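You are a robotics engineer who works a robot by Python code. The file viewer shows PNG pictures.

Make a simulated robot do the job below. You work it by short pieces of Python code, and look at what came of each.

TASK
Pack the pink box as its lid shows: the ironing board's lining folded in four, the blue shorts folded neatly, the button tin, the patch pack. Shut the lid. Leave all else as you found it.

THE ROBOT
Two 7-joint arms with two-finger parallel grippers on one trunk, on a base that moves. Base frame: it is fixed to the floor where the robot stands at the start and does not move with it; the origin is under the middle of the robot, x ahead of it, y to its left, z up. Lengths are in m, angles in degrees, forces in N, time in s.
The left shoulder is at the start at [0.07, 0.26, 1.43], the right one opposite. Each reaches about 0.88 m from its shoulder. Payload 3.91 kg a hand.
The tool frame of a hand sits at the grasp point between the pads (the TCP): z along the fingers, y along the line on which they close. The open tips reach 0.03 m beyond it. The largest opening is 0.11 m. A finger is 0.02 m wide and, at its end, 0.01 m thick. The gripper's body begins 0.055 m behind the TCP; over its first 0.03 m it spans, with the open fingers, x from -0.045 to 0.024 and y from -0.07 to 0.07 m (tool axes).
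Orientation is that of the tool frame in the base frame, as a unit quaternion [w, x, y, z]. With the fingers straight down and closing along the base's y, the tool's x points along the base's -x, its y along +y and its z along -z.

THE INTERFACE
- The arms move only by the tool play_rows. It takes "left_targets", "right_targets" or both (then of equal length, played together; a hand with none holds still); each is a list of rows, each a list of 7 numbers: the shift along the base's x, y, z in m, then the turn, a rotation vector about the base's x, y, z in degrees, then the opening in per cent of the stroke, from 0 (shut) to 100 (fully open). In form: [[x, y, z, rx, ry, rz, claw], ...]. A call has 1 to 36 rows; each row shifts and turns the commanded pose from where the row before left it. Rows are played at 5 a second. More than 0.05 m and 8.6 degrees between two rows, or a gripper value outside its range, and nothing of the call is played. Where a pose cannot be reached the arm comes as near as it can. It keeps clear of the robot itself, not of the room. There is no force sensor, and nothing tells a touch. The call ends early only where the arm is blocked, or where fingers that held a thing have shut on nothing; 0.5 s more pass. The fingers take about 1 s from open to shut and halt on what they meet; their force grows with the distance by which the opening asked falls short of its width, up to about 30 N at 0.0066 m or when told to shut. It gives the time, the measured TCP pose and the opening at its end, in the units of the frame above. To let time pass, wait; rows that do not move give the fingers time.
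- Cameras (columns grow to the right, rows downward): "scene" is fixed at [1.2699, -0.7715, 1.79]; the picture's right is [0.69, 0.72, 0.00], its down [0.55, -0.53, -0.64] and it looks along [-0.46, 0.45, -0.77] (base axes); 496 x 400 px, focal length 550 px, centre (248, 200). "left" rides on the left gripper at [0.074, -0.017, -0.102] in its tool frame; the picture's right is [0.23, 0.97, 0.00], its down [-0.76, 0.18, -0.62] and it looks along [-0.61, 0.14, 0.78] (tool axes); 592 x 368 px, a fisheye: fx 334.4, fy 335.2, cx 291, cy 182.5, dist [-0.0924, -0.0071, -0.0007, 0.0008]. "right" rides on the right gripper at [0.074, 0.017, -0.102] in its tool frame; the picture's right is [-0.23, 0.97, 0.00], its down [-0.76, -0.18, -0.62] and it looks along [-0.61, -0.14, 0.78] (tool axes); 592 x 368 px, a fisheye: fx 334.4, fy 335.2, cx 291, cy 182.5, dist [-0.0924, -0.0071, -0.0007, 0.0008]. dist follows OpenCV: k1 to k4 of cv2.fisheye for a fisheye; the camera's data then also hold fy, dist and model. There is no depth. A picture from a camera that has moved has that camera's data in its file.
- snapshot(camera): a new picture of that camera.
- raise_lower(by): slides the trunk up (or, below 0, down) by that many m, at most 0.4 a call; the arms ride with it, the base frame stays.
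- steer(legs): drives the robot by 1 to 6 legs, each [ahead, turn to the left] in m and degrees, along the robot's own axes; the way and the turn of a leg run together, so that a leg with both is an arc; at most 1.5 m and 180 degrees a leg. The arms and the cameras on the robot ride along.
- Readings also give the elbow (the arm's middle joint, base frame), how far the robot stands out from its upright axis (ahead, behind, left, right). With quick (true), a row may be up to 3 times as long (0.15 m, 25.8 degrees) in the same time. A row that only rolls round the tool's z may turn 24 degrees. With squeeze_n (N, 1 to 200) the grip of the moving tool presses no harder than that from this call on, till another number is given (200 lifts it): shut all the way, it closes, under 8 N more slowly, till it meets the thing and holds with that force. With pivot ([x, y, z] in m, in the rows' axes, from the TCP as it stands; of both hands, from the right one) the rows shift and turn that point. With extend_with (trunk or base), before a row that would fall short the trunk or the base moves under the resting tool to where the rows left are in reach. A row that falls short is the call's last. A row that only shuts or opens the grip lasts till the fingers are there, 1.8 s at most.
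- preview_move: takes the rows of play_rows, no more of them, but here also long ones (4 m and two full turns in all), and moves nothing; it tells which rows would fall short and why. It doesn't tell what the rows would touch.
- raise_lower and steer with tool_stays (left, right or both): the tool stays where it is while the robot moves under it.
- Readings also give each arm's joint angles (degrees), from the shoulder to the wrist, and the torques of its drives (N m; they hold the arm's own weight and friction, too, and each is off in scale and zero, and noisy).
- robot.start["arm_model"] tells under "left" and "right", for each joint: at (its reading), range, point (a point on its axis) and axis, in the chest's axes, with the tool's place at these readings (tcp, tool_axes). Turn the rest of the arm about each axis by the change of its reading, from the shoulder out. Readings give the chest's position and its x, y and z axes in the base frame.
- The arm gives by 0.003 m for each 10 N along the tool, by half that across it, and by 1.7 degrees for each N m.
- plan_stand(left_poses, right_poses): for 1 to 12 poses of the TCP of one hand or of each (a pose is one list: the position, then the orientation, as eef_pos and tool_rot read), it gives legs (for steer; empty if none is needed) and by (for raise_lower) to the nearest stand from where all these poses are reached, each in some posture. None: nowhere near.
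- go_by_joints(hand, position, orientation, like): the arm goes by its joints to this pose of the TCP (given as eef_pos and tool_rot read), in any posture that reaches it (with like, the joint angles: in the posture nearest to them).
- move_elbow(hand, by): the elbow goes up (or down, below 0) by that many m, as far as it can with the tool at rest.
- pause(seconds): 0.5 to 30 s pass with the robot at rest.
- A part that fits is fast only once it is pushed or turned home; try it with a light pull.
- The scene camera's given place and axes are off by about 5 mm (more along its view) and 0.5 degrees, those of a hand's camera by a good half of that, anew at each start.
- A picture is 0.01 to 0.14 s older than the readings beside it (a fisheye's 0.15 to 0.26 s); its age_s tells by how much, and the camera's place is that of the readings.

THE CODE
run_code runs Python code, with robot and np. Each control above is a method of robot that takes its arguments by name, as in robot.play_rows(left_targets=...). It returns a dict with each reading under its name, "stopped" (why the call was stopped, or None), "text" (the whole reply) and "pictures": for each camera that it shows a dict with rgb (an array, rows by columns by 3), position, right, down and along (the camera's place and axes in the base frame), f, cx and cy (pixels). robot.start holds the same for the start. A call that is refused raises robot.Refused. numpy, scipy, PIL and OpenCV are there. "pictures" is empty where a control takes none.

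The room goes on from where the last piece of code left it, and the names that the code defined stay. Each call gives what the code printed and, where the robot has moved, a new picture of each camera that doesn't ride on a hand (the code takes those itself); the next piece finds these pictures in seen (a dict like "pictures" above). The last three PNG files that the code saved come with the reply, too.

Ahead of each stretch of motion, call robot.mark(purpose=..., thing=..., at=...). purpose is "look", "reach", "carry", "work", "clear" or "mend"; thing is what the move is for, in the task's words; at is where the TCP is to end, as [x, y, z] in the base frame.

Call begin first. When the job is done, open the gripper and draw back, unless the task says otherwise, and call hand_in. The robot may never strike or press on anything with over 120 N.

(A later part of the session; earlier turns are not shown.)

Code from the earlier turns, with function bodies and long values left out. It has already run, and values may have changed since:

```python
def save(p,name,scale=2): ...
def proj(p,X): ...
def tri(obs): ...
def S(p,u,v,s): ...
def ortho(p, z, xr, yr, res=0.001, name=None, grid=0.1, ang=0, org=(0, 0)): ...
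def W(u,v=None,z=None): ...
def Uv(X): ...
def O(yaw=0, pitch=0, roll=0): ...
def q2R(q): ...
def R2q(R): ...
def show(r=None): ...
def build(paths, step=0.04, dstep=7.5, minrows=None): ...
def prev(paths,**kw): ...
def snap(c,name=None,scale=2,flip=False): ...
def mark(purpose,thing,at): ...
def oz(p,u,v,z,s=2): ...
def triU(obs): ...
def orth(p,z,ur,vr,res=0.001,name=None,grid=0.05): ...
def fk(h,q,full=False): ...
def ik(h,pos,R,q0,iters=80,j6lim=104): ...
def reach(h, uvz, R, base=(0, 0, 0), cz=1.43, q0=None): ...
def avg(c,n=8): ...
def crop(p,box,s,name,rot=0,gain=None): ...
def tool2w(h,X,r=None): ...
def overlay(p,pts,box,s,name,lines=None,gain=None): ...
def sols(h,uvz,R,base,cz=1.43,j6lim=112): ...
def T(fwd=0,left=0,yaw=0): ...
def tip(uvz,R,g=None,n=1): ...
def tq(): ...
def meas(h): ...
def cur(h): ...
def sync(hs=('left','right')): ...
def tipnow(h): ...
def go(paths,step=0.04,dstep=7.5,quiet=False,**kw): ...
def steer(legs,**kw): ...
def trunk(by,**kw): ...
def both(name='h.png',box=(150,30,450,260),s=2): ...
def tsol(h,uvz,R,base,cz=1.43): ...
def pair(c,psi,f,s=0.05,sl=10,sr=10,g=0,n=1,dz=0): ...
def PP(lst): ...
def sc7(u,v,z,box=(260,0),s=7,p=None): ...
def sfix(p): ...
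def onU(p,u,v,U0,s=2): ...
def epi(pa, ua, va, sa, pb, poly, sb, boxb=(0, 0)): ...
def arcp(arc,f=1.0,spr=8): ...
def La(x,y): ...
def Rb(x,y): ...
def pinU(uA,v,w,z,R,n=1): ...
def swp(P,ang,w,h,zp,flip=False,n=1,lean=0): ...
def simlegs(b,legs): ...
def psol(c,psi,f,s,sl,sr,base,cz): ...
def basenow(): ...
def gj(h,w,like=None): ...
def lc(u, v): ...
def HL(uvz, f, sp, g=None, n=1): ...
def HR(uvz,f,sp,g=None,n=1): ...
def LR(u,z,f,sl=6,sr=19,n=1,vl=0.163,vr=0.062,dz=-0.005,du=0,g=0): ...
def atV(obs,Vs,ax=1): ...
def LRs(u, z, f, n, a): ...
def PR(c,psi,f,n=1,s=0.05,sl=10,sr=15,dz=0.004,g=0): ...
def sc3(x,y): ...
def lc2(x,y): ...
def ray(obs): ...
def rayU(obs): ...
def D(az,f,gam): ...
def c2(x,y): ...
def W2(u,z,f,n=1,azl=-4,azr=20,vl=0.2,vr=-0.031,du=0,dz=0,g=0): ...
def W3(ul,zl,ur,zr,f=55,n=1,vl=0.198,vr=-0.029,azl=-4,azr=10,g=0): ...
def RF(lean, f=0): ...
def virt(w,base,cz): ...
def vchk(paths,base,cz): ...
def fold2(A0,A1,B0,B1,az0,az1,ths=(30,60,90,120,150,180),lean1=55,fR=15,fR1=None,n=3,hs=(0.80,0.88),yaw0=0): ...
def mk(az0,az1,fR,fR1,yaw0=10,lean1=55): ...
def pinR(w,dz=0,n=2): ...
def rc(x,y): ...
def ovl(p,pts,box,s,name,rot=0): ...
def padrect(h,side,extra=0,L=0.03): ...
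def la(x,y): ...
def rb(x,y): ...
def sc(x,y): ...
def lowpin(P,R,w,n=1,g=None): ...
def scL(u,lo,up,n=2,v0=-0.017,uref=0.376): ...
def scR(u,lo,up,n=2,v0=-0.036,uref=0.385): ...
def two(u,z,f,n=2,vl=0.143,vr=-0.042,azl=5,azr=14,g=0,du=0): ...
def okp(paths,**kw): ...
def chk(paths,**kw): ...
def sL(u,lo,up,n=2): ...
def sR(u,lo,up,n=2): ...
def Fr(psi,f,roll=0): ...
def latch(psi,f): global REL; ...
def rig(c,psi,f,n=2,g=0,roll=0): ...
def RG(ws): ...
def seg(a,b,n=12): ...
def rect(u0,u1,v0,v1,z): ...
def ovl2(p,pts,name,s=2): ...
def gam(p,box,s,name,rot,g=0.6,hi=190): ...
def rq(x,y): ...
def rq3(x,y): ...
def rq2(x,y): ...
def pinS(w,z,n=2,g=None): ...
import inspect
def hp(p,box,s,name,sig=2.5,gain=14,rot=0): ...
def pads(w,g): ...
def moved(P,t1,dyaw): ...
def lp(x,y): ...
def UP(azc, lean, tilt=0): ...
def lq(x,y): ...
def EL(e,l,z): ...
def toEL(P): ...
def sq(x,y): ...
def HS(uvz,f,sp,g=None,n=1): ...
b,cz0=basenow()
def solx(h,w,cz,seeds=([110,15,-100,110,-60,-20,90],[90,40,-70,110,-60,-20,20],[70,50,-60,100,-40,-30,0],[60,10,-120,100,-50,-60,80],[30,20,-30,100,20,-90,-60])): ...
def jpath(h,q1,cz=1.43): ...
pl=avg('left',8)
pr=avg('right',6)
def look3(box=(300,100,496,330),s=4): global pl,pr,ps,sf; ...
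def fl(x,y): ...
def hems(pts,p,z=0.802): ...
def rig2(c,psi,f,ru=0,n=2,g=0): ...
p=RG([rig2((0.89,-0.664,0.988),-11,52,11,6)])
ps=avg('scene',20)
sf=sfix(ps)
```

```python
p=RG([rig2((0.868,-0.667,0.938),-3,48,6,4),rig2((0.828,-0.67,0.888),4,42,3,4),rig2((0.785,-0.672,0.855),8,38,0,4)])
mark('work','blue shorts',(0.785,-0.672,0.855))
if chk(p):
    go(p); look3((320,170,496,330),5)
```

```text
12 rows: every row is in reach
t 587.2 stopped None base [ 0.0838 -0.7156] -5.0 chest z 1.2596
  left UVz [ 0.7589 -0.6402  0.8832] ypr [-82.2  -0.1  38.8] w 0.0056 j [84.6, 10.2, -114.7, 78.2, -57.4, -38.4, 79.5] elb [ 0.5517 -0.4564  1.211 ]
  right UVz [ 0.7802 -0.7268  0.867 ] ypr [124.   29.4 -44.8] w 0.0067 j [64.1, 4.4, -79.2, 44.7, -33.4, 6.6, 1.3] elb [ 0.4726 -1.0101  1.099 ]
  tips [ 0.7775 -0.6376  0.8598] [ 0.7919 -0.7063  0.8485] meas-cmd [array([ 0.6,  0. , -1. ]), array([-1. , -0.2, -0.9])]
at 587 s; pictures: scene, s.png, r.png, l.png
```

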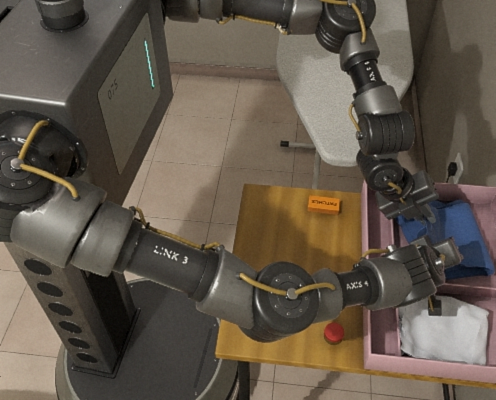

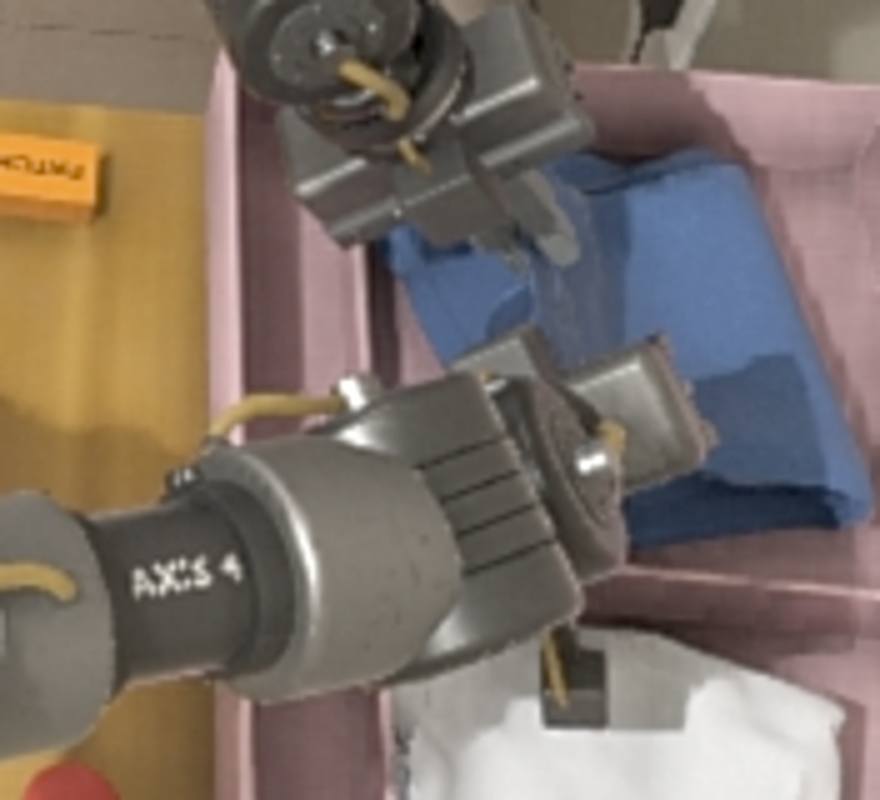

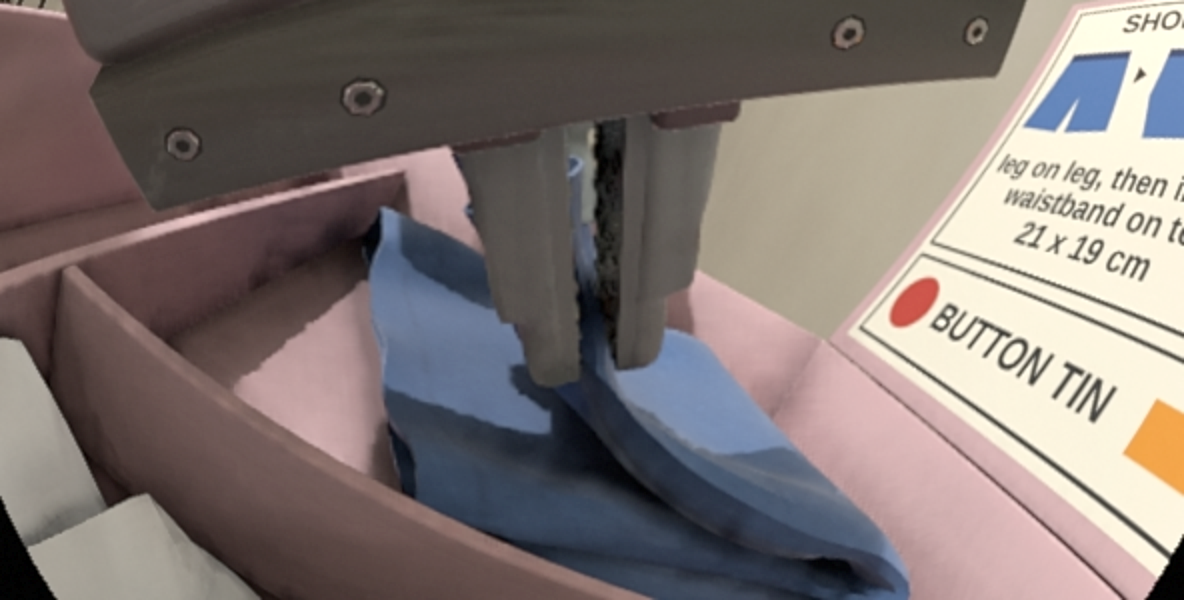

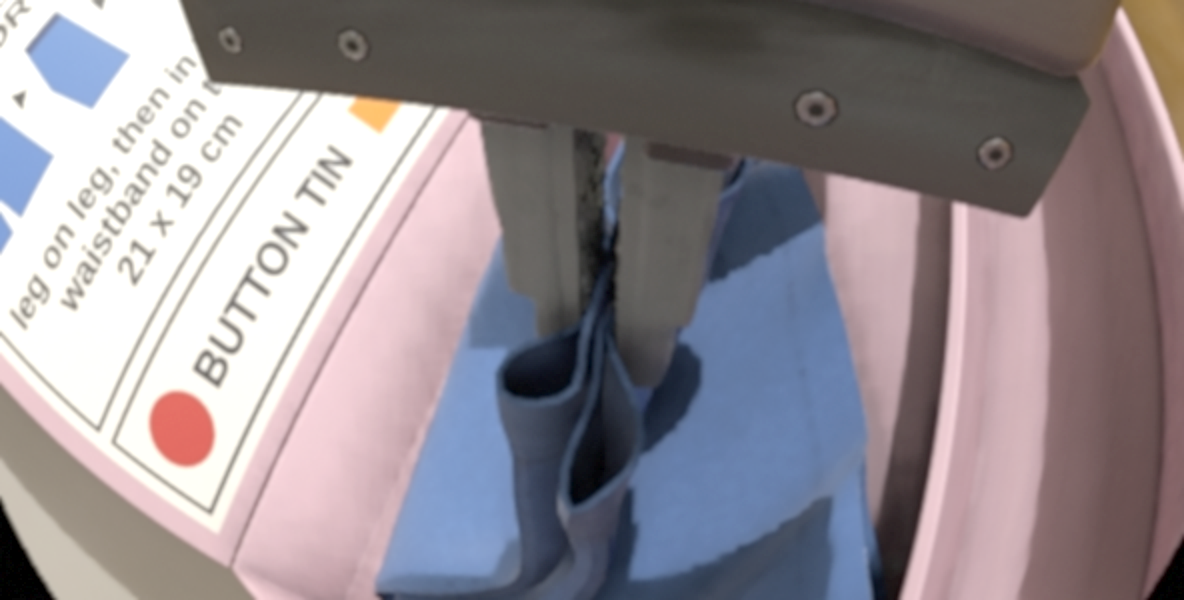

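```python
e=rig2((0.778,-0.672,0.850),8,37,0,2)
def back(w,d,g,n,extra=(0,0,0)): return (w[0]-d*Uv(w[1].apply([0,0,1]))+np.array(extra),w[1],g,n)
go(RG([e]),quiet=True)
mark('clear','blue shorts',(0.70,-0.67,0.95))
go({'left':[(None,None,24,1)],'right':[(None,None,24,1)]},quiet=True)
p={'left':[back(e[0],0.04,26,4,(-0.004,0,-0.002)),back(e[0],0.10,40,3,(0,0.02,0))],'right':[back(e[1],0.05,26,4,(-0.004,0,0)),back(e[1],0.13,40,3,(-0.02,0,0))]}
if chk(p): go(p)
look3((320,170,496,330),5)
```

```text
7 rows: every row is in reach
t 591.3 stopped None base [ 0.0838 -0.7156] -5.0 chest z 1.2586
  left UVz [ 0.6911 -0.6283  0.9585] ypr [-82.2   0.2  38. ] w 0.0437 j [95.7, 12.3, -115.6, 101.8, -73.4, -36.6, 104.0] elb [ 0.5539 -0.4427  1.283 ]
  right UVz [ 0.704  -0.815   0.9443] ypr [123.4  29.6 -43.5] w 0.0437 j [64.9, 27.8, -74.7, 85.4, -41.3, -5.7, 15.5] elb [ 0.4349 -1.1592  1.118 ]
  tips [ 0.7094 -0.6259  0.9349] [ 0.7153 -0.7946  0.9254] meas-cmd [array([-0.3, -0. , -0.3]), array([-0.6, -0.5, -0.6])]
at 591 s; pictures: scene, s.png, r.png, l.png
```

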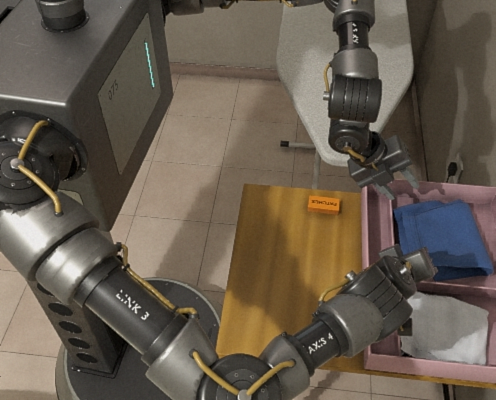

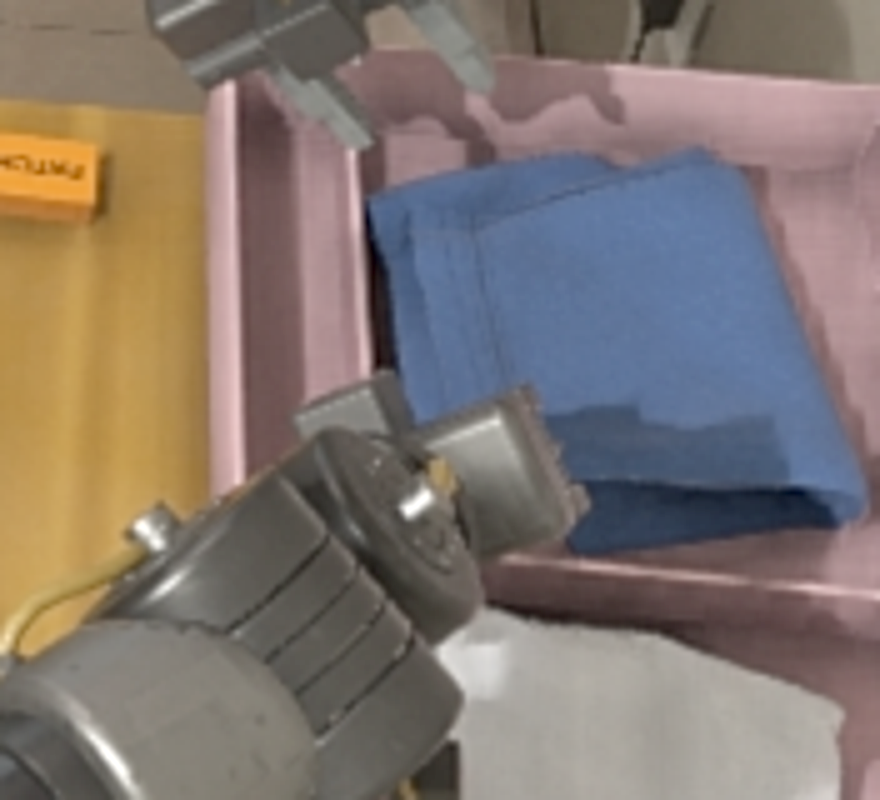

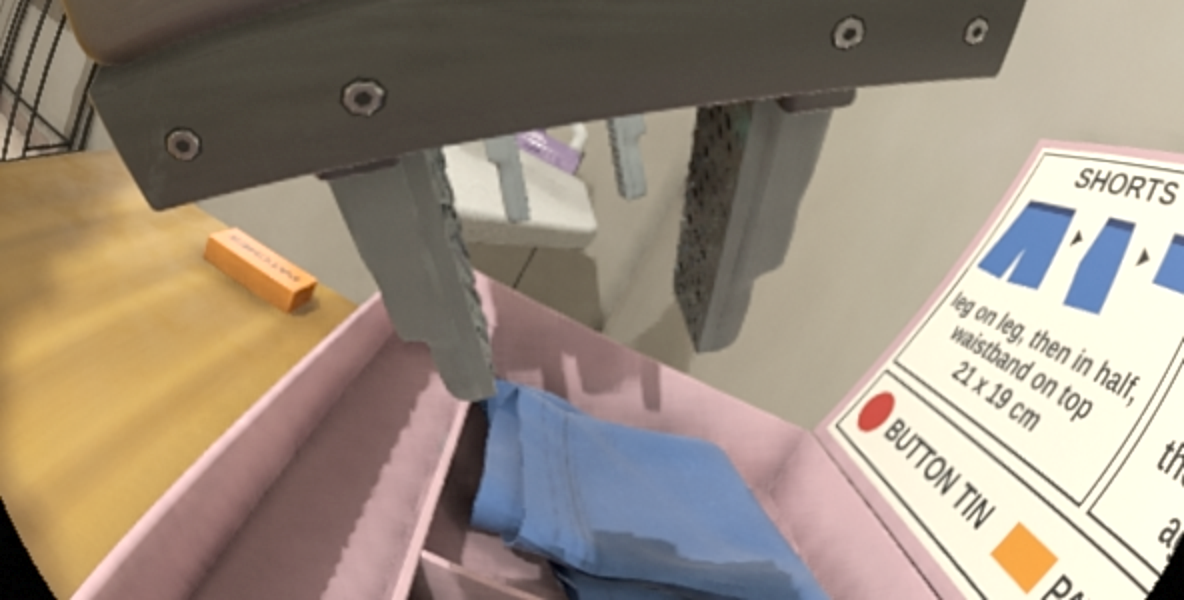

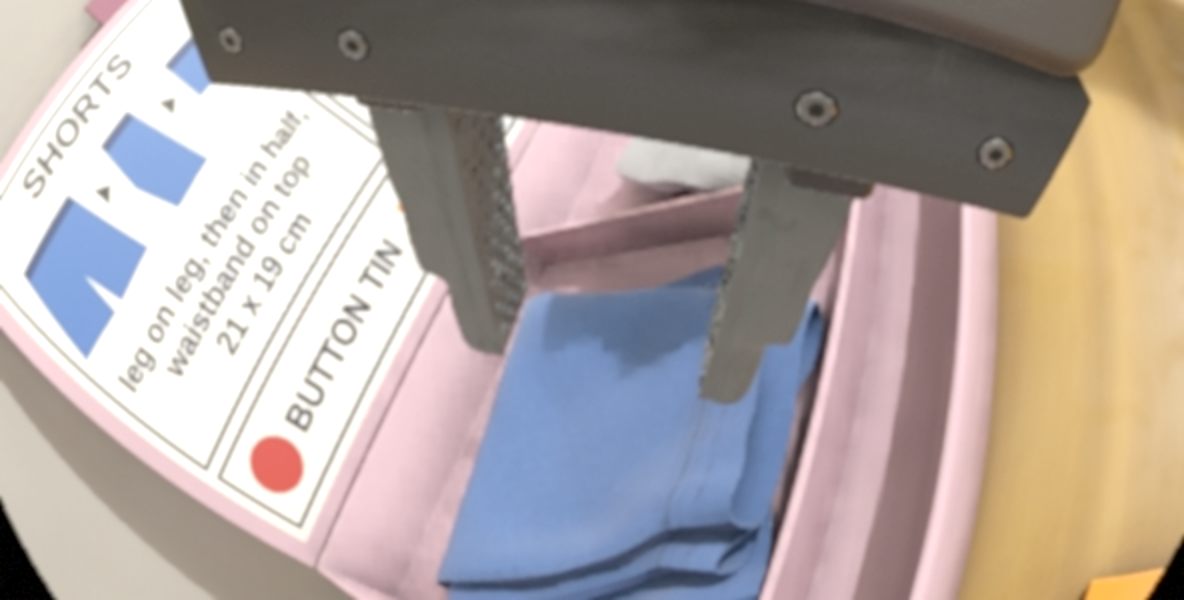

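```python
ps=avg('scene',20); sf=sfix(ps); pl=avg('left',10); pr=avg('right',10)
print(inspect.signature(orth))
orth(sf,0.815,(0.62,0.96),(-0.80,-0.50),0.0004,'o.png')
for k,(x,y,zz) in dict(hemout=(370,200,0.82),side=(580,152,0.81),fo=(705,148,0.82),fo2=(745,168,0.82),fi=(868,510,0.815),hemin=(575,555,0.8),wc=(412,226,0.83)).items():
    print(k,np.round(oz(sf,2*(320+x/5),2*(170+y/5),zz),3))
print('wm',triU([S(pr,*fl(473,525),2),S(pl,*fl(820,303),2)]))
print('fi',triU([S(sf,320+850/5,170+490/5,1),S(pl,*fl(535,295),2)]))
print('fo',triU([S(sf,320+742/5,170+165/5,1),S(pl,*fl(442,580),2)]))
gam(pr,(400,130,510,190),9,'r.png',180,0.9,255); gam(ps,(296,186,350,222),16,'s.png',0,0.9,255)
```

```text
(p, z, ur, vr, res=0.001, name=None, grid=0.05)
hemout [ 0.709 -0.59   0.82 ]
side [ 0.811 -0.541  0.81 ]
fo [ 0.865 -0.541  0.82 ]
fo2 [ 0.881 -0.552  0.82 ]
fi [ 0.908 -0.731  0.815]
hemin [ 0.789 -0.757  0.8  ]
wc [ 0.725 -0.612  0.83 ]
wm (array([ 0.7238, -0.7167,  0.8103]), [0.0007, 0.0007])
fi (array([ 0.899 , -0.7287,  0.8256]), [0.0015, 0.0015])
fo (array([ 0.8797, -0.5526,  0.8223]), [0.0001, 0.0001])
at 591 s; pictures: o.png, r.png, s.png
```

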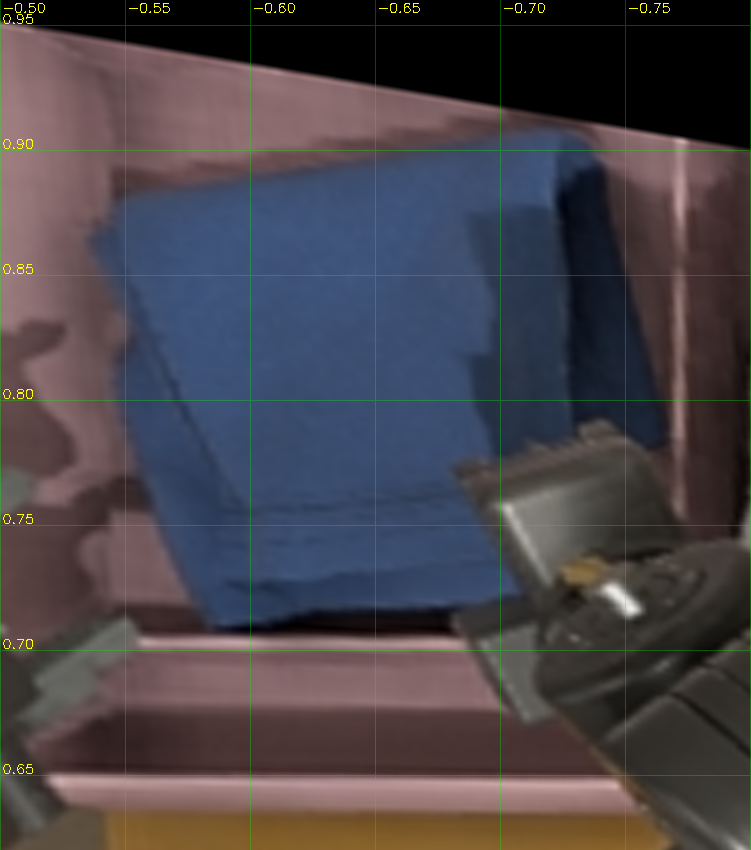

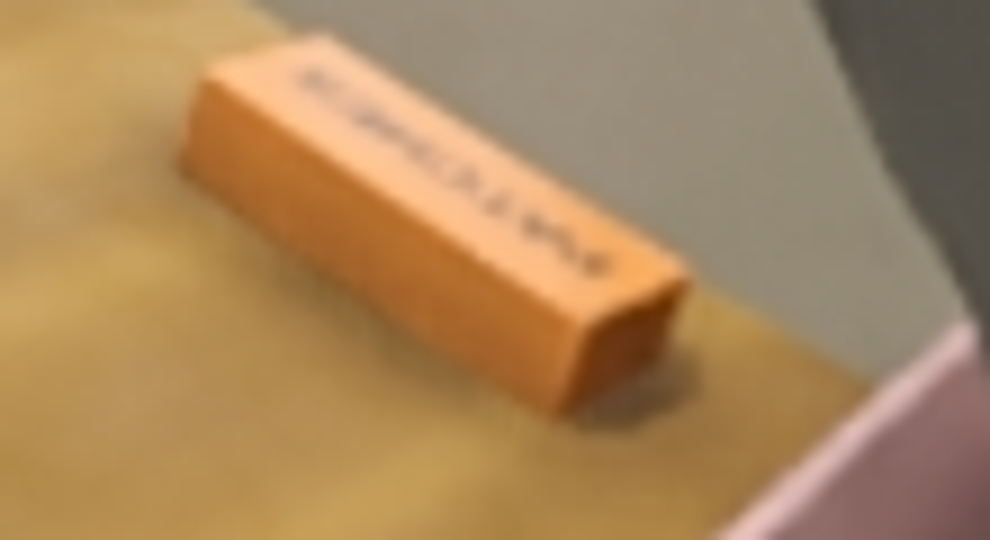

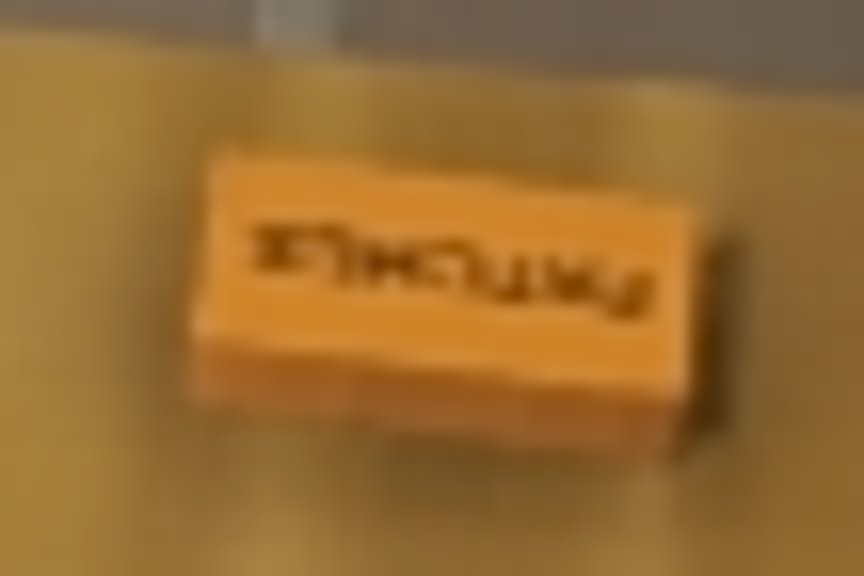

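```python
PC=[]
for a,b_ in (((212,152),(322,35)),((695,208),(690,275)),((685,398),(585,325)),((195,338),(203,75)),((675,455),(558,418))):
    X,e_=triU([S(sf,296+a[0]/16,186+a[1]/16,1),S(pr,510-b_[0]/9,190-b_[1]/9,1)]); print(X,e_); PC.append(X)
print(oz(sf,668,662,0.812))
V0=RF(0,0)
tin0=np.array([0.583,-0.905])
R1=[tip((0.65,-0.86,0.97),D(10,18,45),60,7),tip((0.583,-0.905,0.975),V0,65,7)]
L1=[tip((0.64,-0.59,0.98),D(4,20,-90),60,7),tip((0.555,-0.58,1.01),D(0,0,-90),90,7)]
chk({'left':L1,'right':R1})
for cz in (1.16,1.20):
    vchk({'right':[tip((0.583,-0.905,0.875),V0,65),tip((0.583,-0.905,0.797),V0,65),tip((0.583,-0.905,0.88),V0,65),tip((0.68,-0.64,0.88),V0,65),tip((0.68,-0.64,0.80),V0,65)]},b,cz)
    vchk({'left':[tip((0.555,-0.58,0.9),D(0,0,-90),90),tip((0.555,-0.58,0.797),D(0,0,-90),90),tip((0.555,-0.6,0.88),D(0,0,-90),90),tip((0.68,-0.83,0.88),V0,90),tip((0.68,-0.83,0.80),V0,90)]},b,cz)
```

```text
[ 0.5188 -0.5612  0.8134] [0.0023, 0.0023]
[ 0.5887 -0.565   0.8136] [0.0018, 0.0018]
[ 0.5873 -0.6016  0.8146] [0.0017, 0.0017]
[ 0.5177 -0.5957  0.8123] [0.0022, 0.0022]
[ 0.5878 -0.6006  0.8006] [0.0019, 0.0019]
[ 0.5785 -0.9021  0.812 ]
17 rows: every row is in reach
(np.float64(0.08376909861850602), np.float64(-0.7156222663644858), -5.0) 1.16 31 rows: right hand would fall short: row 27, 28, 29, 30, 31 (row 27: the arm would meet the other arm; short by 0.022 m and 0.0 degrees; no clear posture reaches the last pose from here; it does with the base 0.2 m ahead and 0.0 to the left and the trunk moved by 0.15; it does with the tool turned by [23.0, 19.0, 0.0] degrees about the base axes; with extend_with the robot looks for a place from which the rows are i
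(np.float64(0.08376909861850602), np.float64(-0.7156222663644858), -5.0) 1.16 26 rows: left hand would fall short: row 25, 26 (row 25: the arm would meet the other arm; short by 0.04 m and 0.0 degrees; the last pose is in reach with the trunk moved by -0.1 m; with extend_with the robot looks for a place from which the rows are in reach)
(np.float64(0.08376909861850602), np.float64(-0.7156222663644858), -5.0) 1.2 31 rows: right hand would fall short: row 27, 28, 29 (row 27: the arm would meet the other arm; short by 0.035 m and 0.0 degrees; no clear posture reaches the last pose from here; it does with the base 0.2 m ahead and 0.0 to the left; it does with the tool turned by [23.0, 19.0, 0.0] degrees about the base axes; with extend_with the robot looks for a place from which the rows are in reach)
(np.float64(0.08376909861850602), np.float64(-0.7156222663644858), -5.0) 1.2 26 rows: left hand would fall short: row 24, 26 (row 24: the arm would meet the other arm; short by 0.005 m and 2.0 degrees; the last pose is in reach with the trunk moved by -0.15 m; with extend_with the robot looks for a place from which the rows are in reach)
at 591 s; pictures: scene
```

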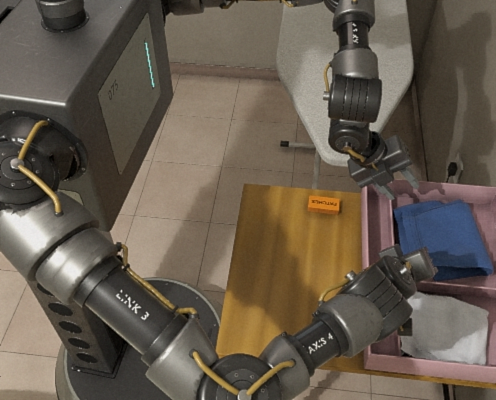

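```python
R1=[tip((0.65,-0.86,0.965),D(10,18,45),60,7),tip((0.58,-0.903,0.965),V0,60,7)]
L1=[tip((0.64,-0.53,1.0),D(4,22,-90),60,7),tip((0.555,-0.43,1.05),D(-4,5,-90),85,7)]
mark('reach','button tin',(0.58,-0.903,0.83))
p={'left':L1,'right':R1}
if chk(p):
    go(p,quiet=True); trunk(-0.09)
    ps=avg('scene',10); sf=sfix(ps); pr=avg('right',8); pl=avg('left',8)
    save(ps,'s.png',2); save(pr,'r.png',2); gam(pl,(0,0,592,368),2,'l.png',180,0.75,230)
```

```text
17 rows: every row is in reach
t 597.8 stopped None base [ 0.0838 -0.7156] -5.0 chest z 1.1701
  left UVz [ 0.5514 -0.4294  0.9902] ypr [-93.7   0.    5.3] w 0.0936 j [123.1, 48.9, -118.8, 127.5, -73.6, 9.9, 76.8] elb [ 0.4311 -0.2178  1.305 ]
  right UVz [ 0.5785 -0.9037  0.906 ] ypr [-0.1  0.   0.1] w 0.067 j [102.4, 19.2, -109.9, 102.6, -72.0, 8.1, 167.8] elb [ 0.4813 -1.1094  1.239 ]
at 598 s; pictures: scene, s.png, r.png, l.png
```

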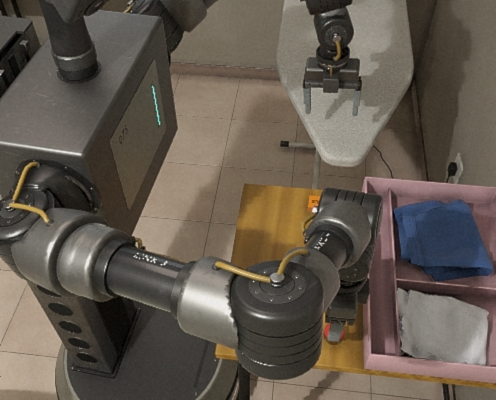

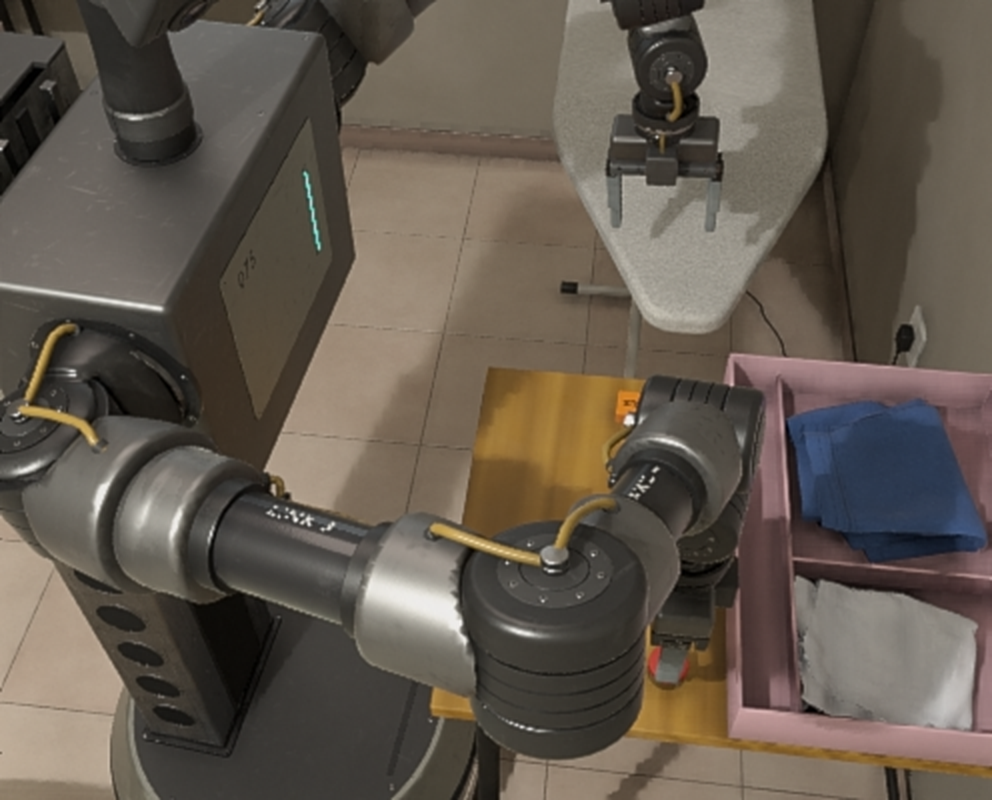

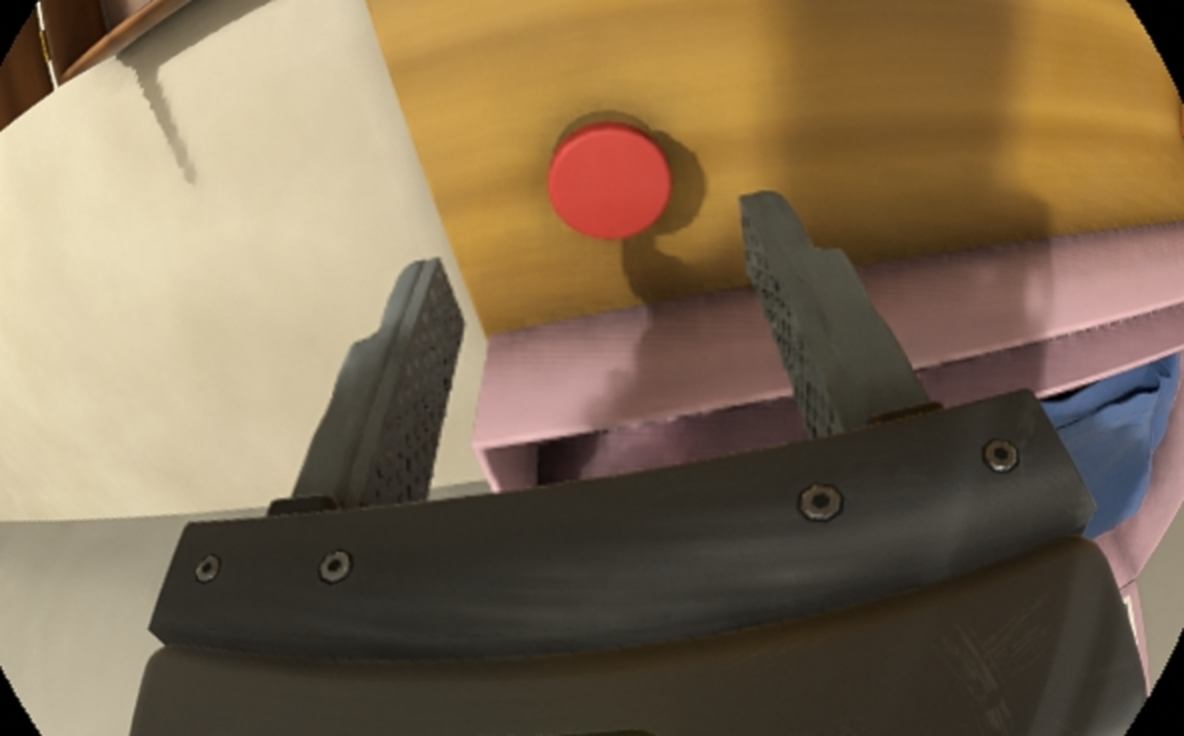

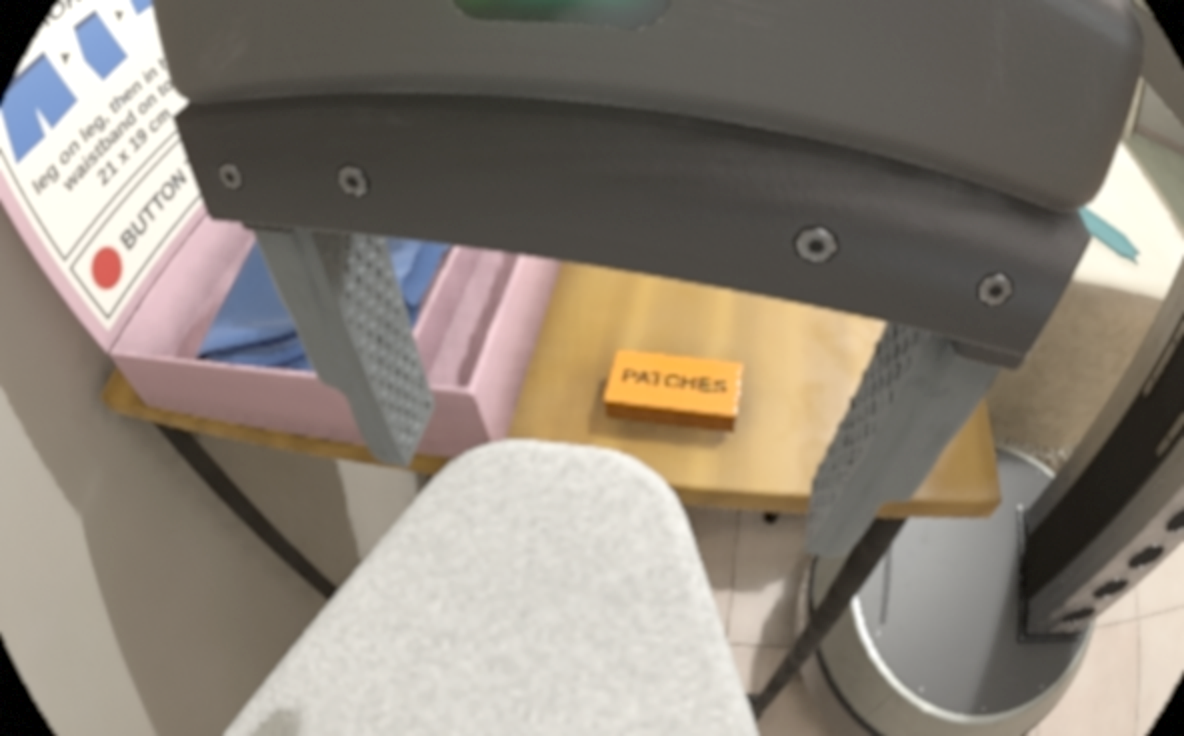

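```python
print(triU([S(pr,609.5,185,2),S(sf,668,662,2)]))
for zz in (0.808,0.813,0.818): print(zz,[np.round(oz(pr,*q,zz),4)[:2].tolist() for q in ((549,183),(670,183),(609,131),(611,238))])
print('side bottom',[np.round(oz(pr,608,122,zz),4).tolist() for zz in (0.79,0.795,0.80)])
print('wall foot',[np.round(oz(pr,*q,0.794),4).tolist() for q in ((490,335),(740,290),(1000,246))])
print('rim',[np.round(oz(pr,*q,0.855),4).tolist() for q in ((475,444),(700,404),(1000,352))])
crop(pr,(265,45,355,130),10,'r.png')
for nm,p_,q in (('rimL',pl,(1184-474,736-394)),('rimL2',pl,(1184-525,736-258)),('div',pl,(1184-418,736-340)),('div2',pl,(1184-453,736-248))):
    print(nm,np.round(oz(p_,*q,0.855 if 'rim' in nm else 0.829),4))
print([np.round(oz(pl,1184-x,736-y,0.813),4).tolist() for x,y in ((619,351),(744,364),(736,418),(604,402))])
```

```text
(array([ 0.583 , -0.8995,  0.8134]), [0.0054, 0.0054])
0.808 [[0.5854, -0.9163], [0.5939, -0.8779], [0.572, -0.8935], [0.61, -0.901]]
0.813 [[0.5834, -0.9155], [0.5917, -0.8781], [0.5703, -0.8933], [0.6074, -0.9007]]
0.818 [[0.5814, -0.9148], [0.5895, -0.8783], [0.5686, -0.8931], [0.6048, -0.9003]]
side bottom [[0.5746, -0.8937, 0.79], [0.573, -0.8935, 0.795], [0.5714, -0.8934, 0.8]]
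wall foot [[0.6487, -0.9579, 0.794], [0.6499, -0.8576, 0.794], [0.6493, -0.7339, 0.794]]
rim [[0.6488, -0.9565, 0.855], [0.6481, -0.8822, 0.855], [0.6525, -0.7701, 0.855]]
rimL [ 0.641  -0.5258  0.855 ]
rimL2 [ 0.6399 -0.6217  0.855 ]
div [ 0.6988 -0.5791  0.829 ]
div2 [ 0.7041 -0.6599  0.829 ]
[[0.5859, -0.594, 0.813], [0.5162, -0.5909, 0.813], [0.5191, -0.5544, 0.813], [0.5885, -0.5583, 0.813]]
at 598 s; pictures: r.png
```

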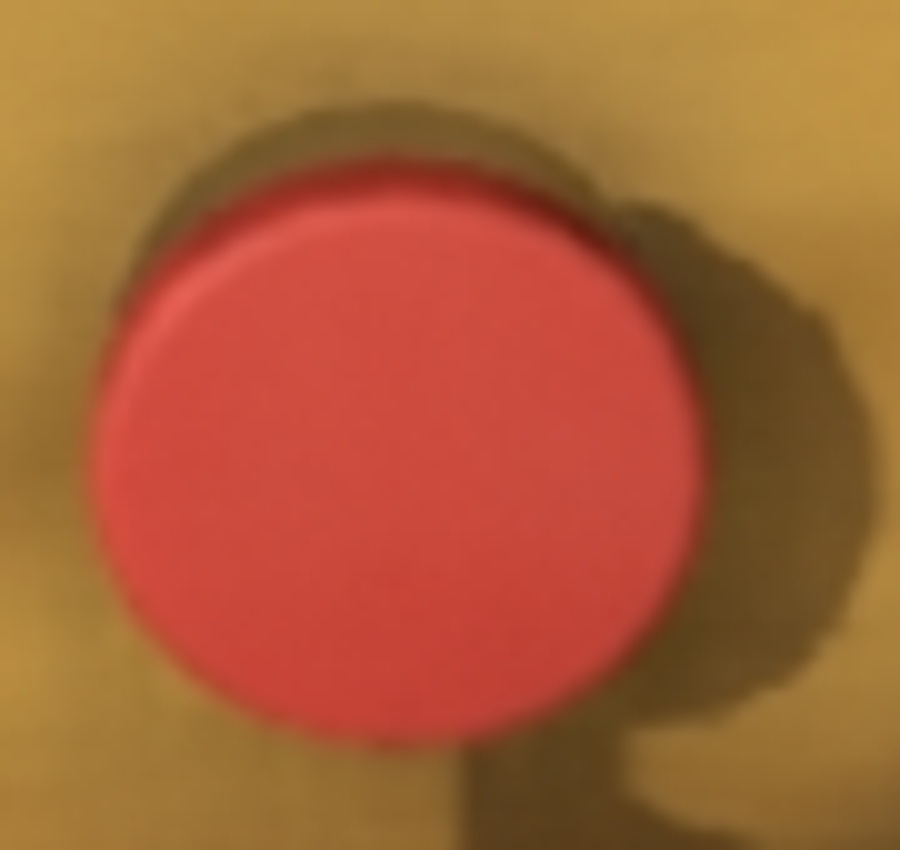

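```python
tin=np.array([0.586,-0.897])
p={'right':[tip((*tin,0.84),V0,55,2),tip((*tin,0.799),V0,55,3)]}
over=[tip((*tin,0.83),V0,0,2),tip((0.60,-0.87,0.885),V0,0,2),tip((0.678,-0.68,0.885),V0,0,6),tip((0.678,-0.645,0.875),V0,0,2)]
if chk({'right':p['right']+over+[tip((0.678,-0.645,0.802),V0,0,3)]}):
    go(p,quiet=True); go({'right':[(None,None,0,1)]},squeeze_n=15)
    mark('carry','button tin',(0.678,-0.645,0.83))
    go({'right':over[:1]},quiet=True)
    pr=avg('right',3); save(pr,'r.png',2); ps=avg('scene',3); gam(ps,(300,290,380,370),10,'s.png',0,0.8,240)
```

```text
20 rows: right hand would fall short: row 15, 16, 17, 19, 20 (row 15: joint 2 at its end (1 is at the shoulder); short by 0.008 m and 0.0 degrees; no clear posture reaches the last pose from here; it does with the base 0.1 m ahead and 0.0 to the left; it does with the tool turned by [12.0, 10.0, 0.0] degrees about the base axes; with extend_with the robot looks for a place from which the rows are in reach)
at 598 s; pictures: scene
```

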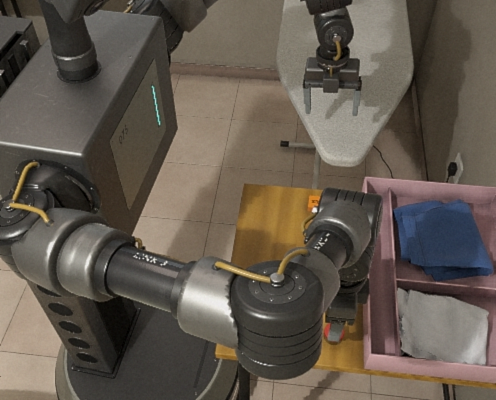

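```python
for v in (-0.66,-0.675,-0.69,-0.70):
    over=[tip((*tin,0.83),V0,0,2),tip((0.60,-0.87,0.88),V0,0,2),tip((0.678,v-0.03,0.878),V0,0,6),tip((0.678,v,0.872),V0,0,2)]
    ok,t=okp({'right':p['right']+over+[tip((0.678,v,0.802),V0,0,3)]}); print(v,ok,'' if ok else t[:200])
```

```text
-0.66 False 20 rows: right hand would fall short: row 16, 17, 19, 20 (row 16: joint 2 at its end (1 is at the shoulder); short by 0.015 m and 0.0 degrees; no clear posture reaches the last pose from here; it does
-0.675 False 20 rows: right hand would fall short: row 17, 19, 20 (row 17: joint 2 at its end (1 is at the shoulder); short by 0.015 m and 0.0 degrees; no clear posture reaches the last pose from here; it does wit
-0.69 False 20 rows: right hand would fall short: row 18, 19, 20 (row 18: joint 2 at its end (1 is at the shoulder); short by 0.005 m and 0.0 degrees; the last pose is in reach with the trunk moved by -0.1 m; wit
-0.7 True
at 598 s; pictures: scene
```

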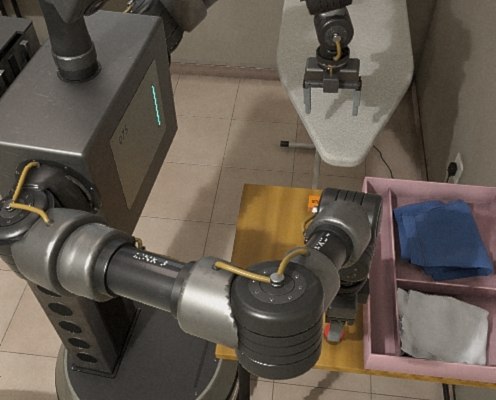

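```python
V3=RF(3,0); v=-0.695
over=[tip((*tin,0.83),V0,0,2),tip((0.60,-0.87,0.88),V0,0,2),tip((0.678,v-0.03,0.878),V3,0,6),tip((0.678,v,0.872),V3,0,2)]
if chk({'right':p['right']+over+[tip((0.678,v,0.802),V3,0,3)]}):
    go(p,quiet=True); go({'right':[(None,None,0,1)]},squeeze_n=15)
    mark('carry','button tin',(0.678,v,0.83))
    go({'right':over[:1]},quiet=True)
    pr=avg('right',3); save(pr,'r.png',2); ps=avg('scene',3); gam(ps,(300,290,380,370),10,'s.png',0,0.8,240)
```

```text
20 rows: every row is in reach
t 600.7 stopped None base [ 0.0838 -0.7156] -5.0 chest z 1.1701
  left UVz [ 0.5516 -0.4292  0.9893] ypr [-93.7   0.    5.3] w 0.0936 j [123.0, 48.9, -118.9, 127.5, -73.5, 9.8, 76.8] elb [ 0.4318 -0.217   1.304 ]
  right UVz [ 0.5866 -0.8962  0.8301] ypr [-0.2  0.4 -0. ] w 0.037 j [93.7, 16.6, -112.5, 96.1, -68.2, 1.0, 164.2] elb [ 0.4926 -1.0941  1.182 ]
  tips [ 0.5544 -0.4294  0.9594] [ 0.5868 -0.8962  0.8001] meas-cmd [array([ 0.2,  0.2, -0.9]), array([0.6, 0.8, 1.1])]
at 602 s; pictures: scene, r.png, s.png
```

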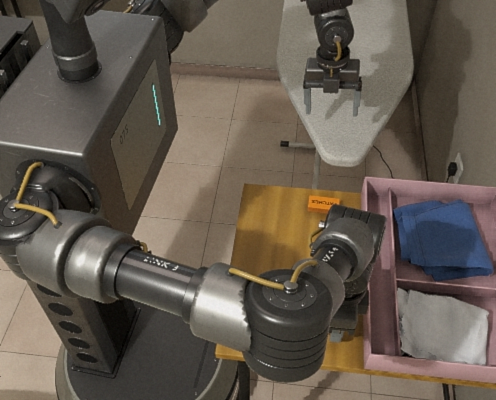

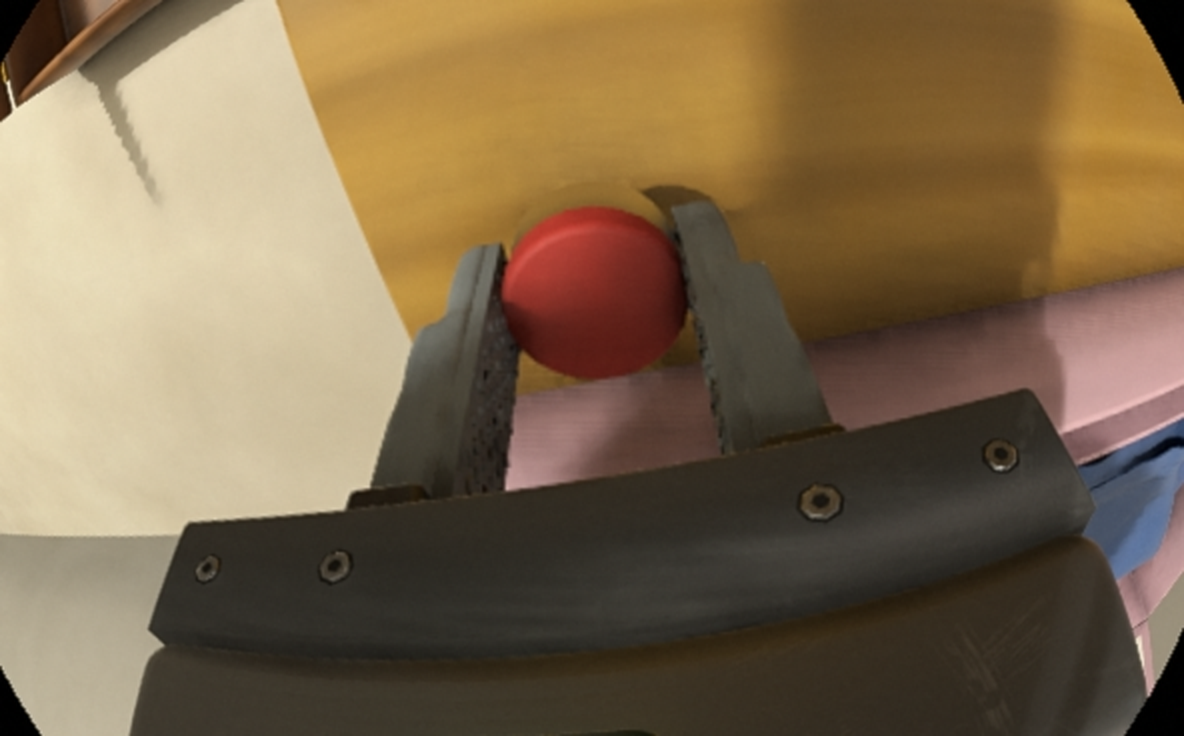

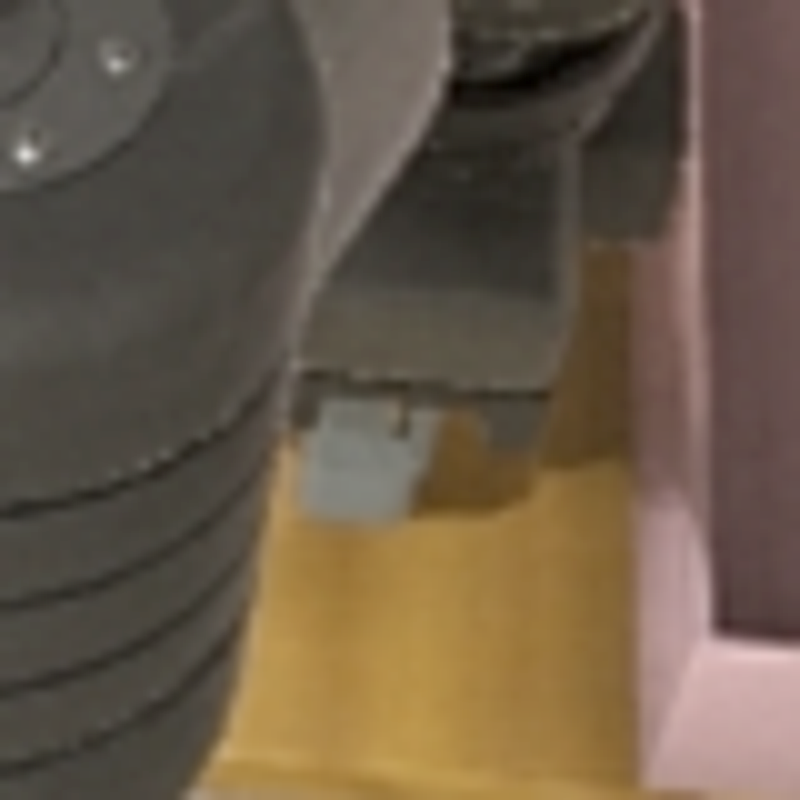

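```python
print([np.round(oz(pr,597,181,zz),4).tolist() for zz in (0.794,0.825)])
go({'right':over[1:]})
pr=avg('right',5); ps=avg('scene',5); sf=sfix(ps); save(pr,'r.png',2); gam(ps,(300,170,496,400),4,'s.png',0,0.8,240)
```

```text
[[0.5826, -0.8916, 0.794], [0.5695, -0.8894, 0.825]]
t 604.0 stopped None base [ 0.0838 -0.7156] -5.0 chest z 1.1703
  left UVz [ 0.5521 -0.4288  0.989 ] ypr [-93.7   0.1   5.2] w 0.0936 j [123.0, 48.9, -118.9, 127.5, -73.5, 9.8, 76.8] elb [ 0.4318 -0.217   1.305 ]
  right UVz [ 0.6787 -0.6954  0.9009] ypr [-0.2  0.1  3.3] w 0.0366 j [97.5, -19.3, -115.6, 43.9, -71.8, 26.4, 151.5] elb [ 0.4891 -0.8615  1.203 ]
  tips [ 0.5548 -0.429   0.9591] [ 0.6787 -0.6937  0.8709] meas-cmd [array([ 0.7,  0.6, -1.2]), array([ 0.7,  1.2, -1.1])]
at 604 s; pictures: scene, r.png, s.png
```

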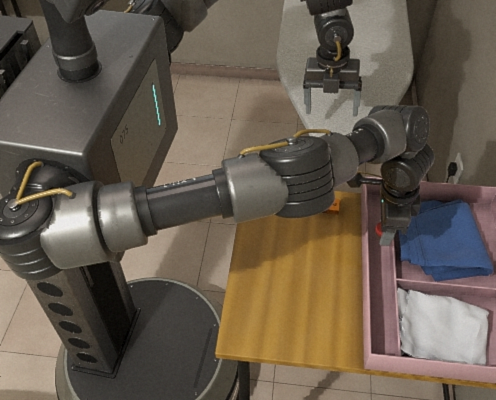

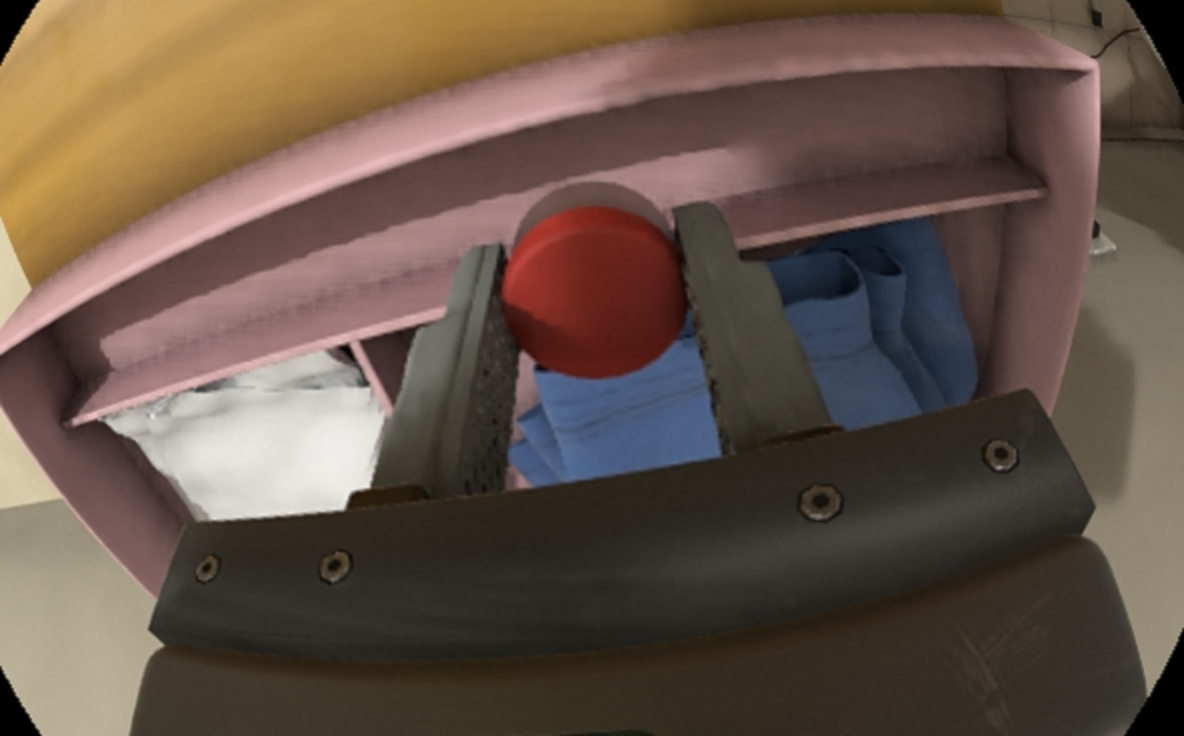

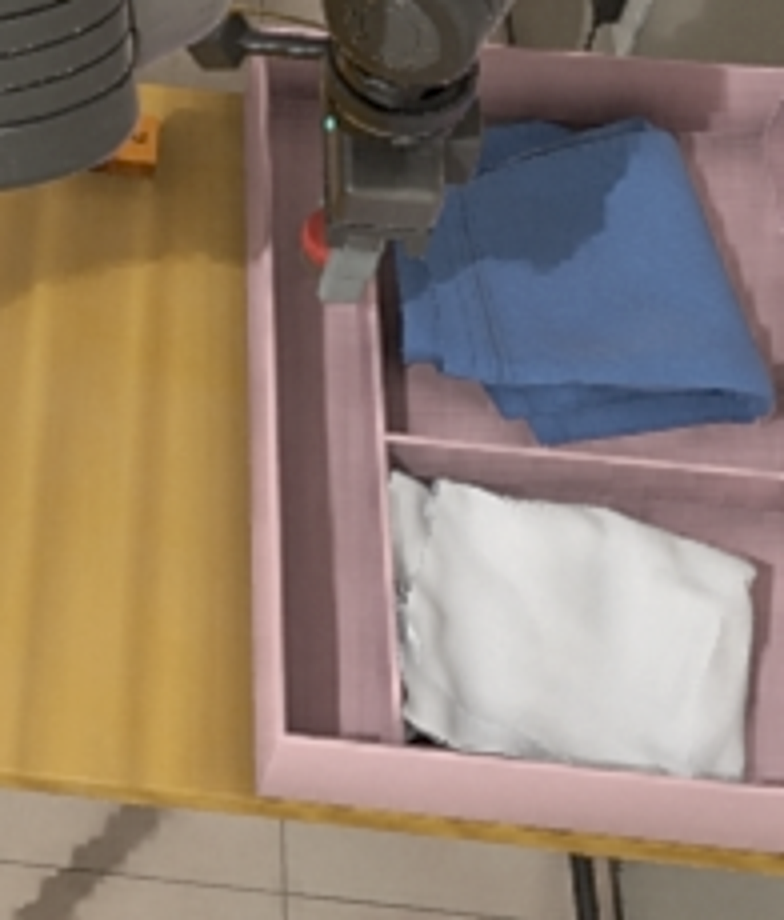

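```python
print('rim inner',[np.round(oz(pr,*q,0.855),4)[:2].tolist() for q in ((300,205),(600,110),(850,70),(1085,70))])
print('wall foot',[np.round(oz(pr,*q,0.793),4)[:2].tolist() for q in ((300,172),(600,52),(850,16))])
print('div top',[np.round(oz(pr,*q,0.829),4)[:2].tolist() for q in ((72,424),(350,333),(780,231),(1040,188))])
print('div foot',[np.round(oz(pr,*q,0.796),4)[:2].tolist() for q in ((110,368),(400,277),(800,183),(1005,155))])
print('tin',[np.round(oz(pr,*q,0.871+0.02),4)[:2].tolist() for q in ((502,300),(688,290),(595,223),(600,379))])
```

```text
rim inner [[0.6505, -0.7602], [0.6493, -0.6818], [0.6491, -0.6185], [0.6493, -0.5245]]
wall foot [[0.6574, -0.7868], [0.6478, -0.6764], [0.6468, -0.5884]]
div top [[0.7088, -0.9488], [0.7066, -0.7769], [0.7062, -0.6355], [0.7059, -0.5246]]
div foot [[0.705, -0.9332], [0.7083, -0.7652], [0.7073, -0.6168], [0.7071, -0.5186]]
tin [[0.672, -0.7099], [0.6795, -0.6732], [0.6603, -0.6882], [0.6972, -0.6954]]
at 604 s; pictures: none, as the robot has not moved
```

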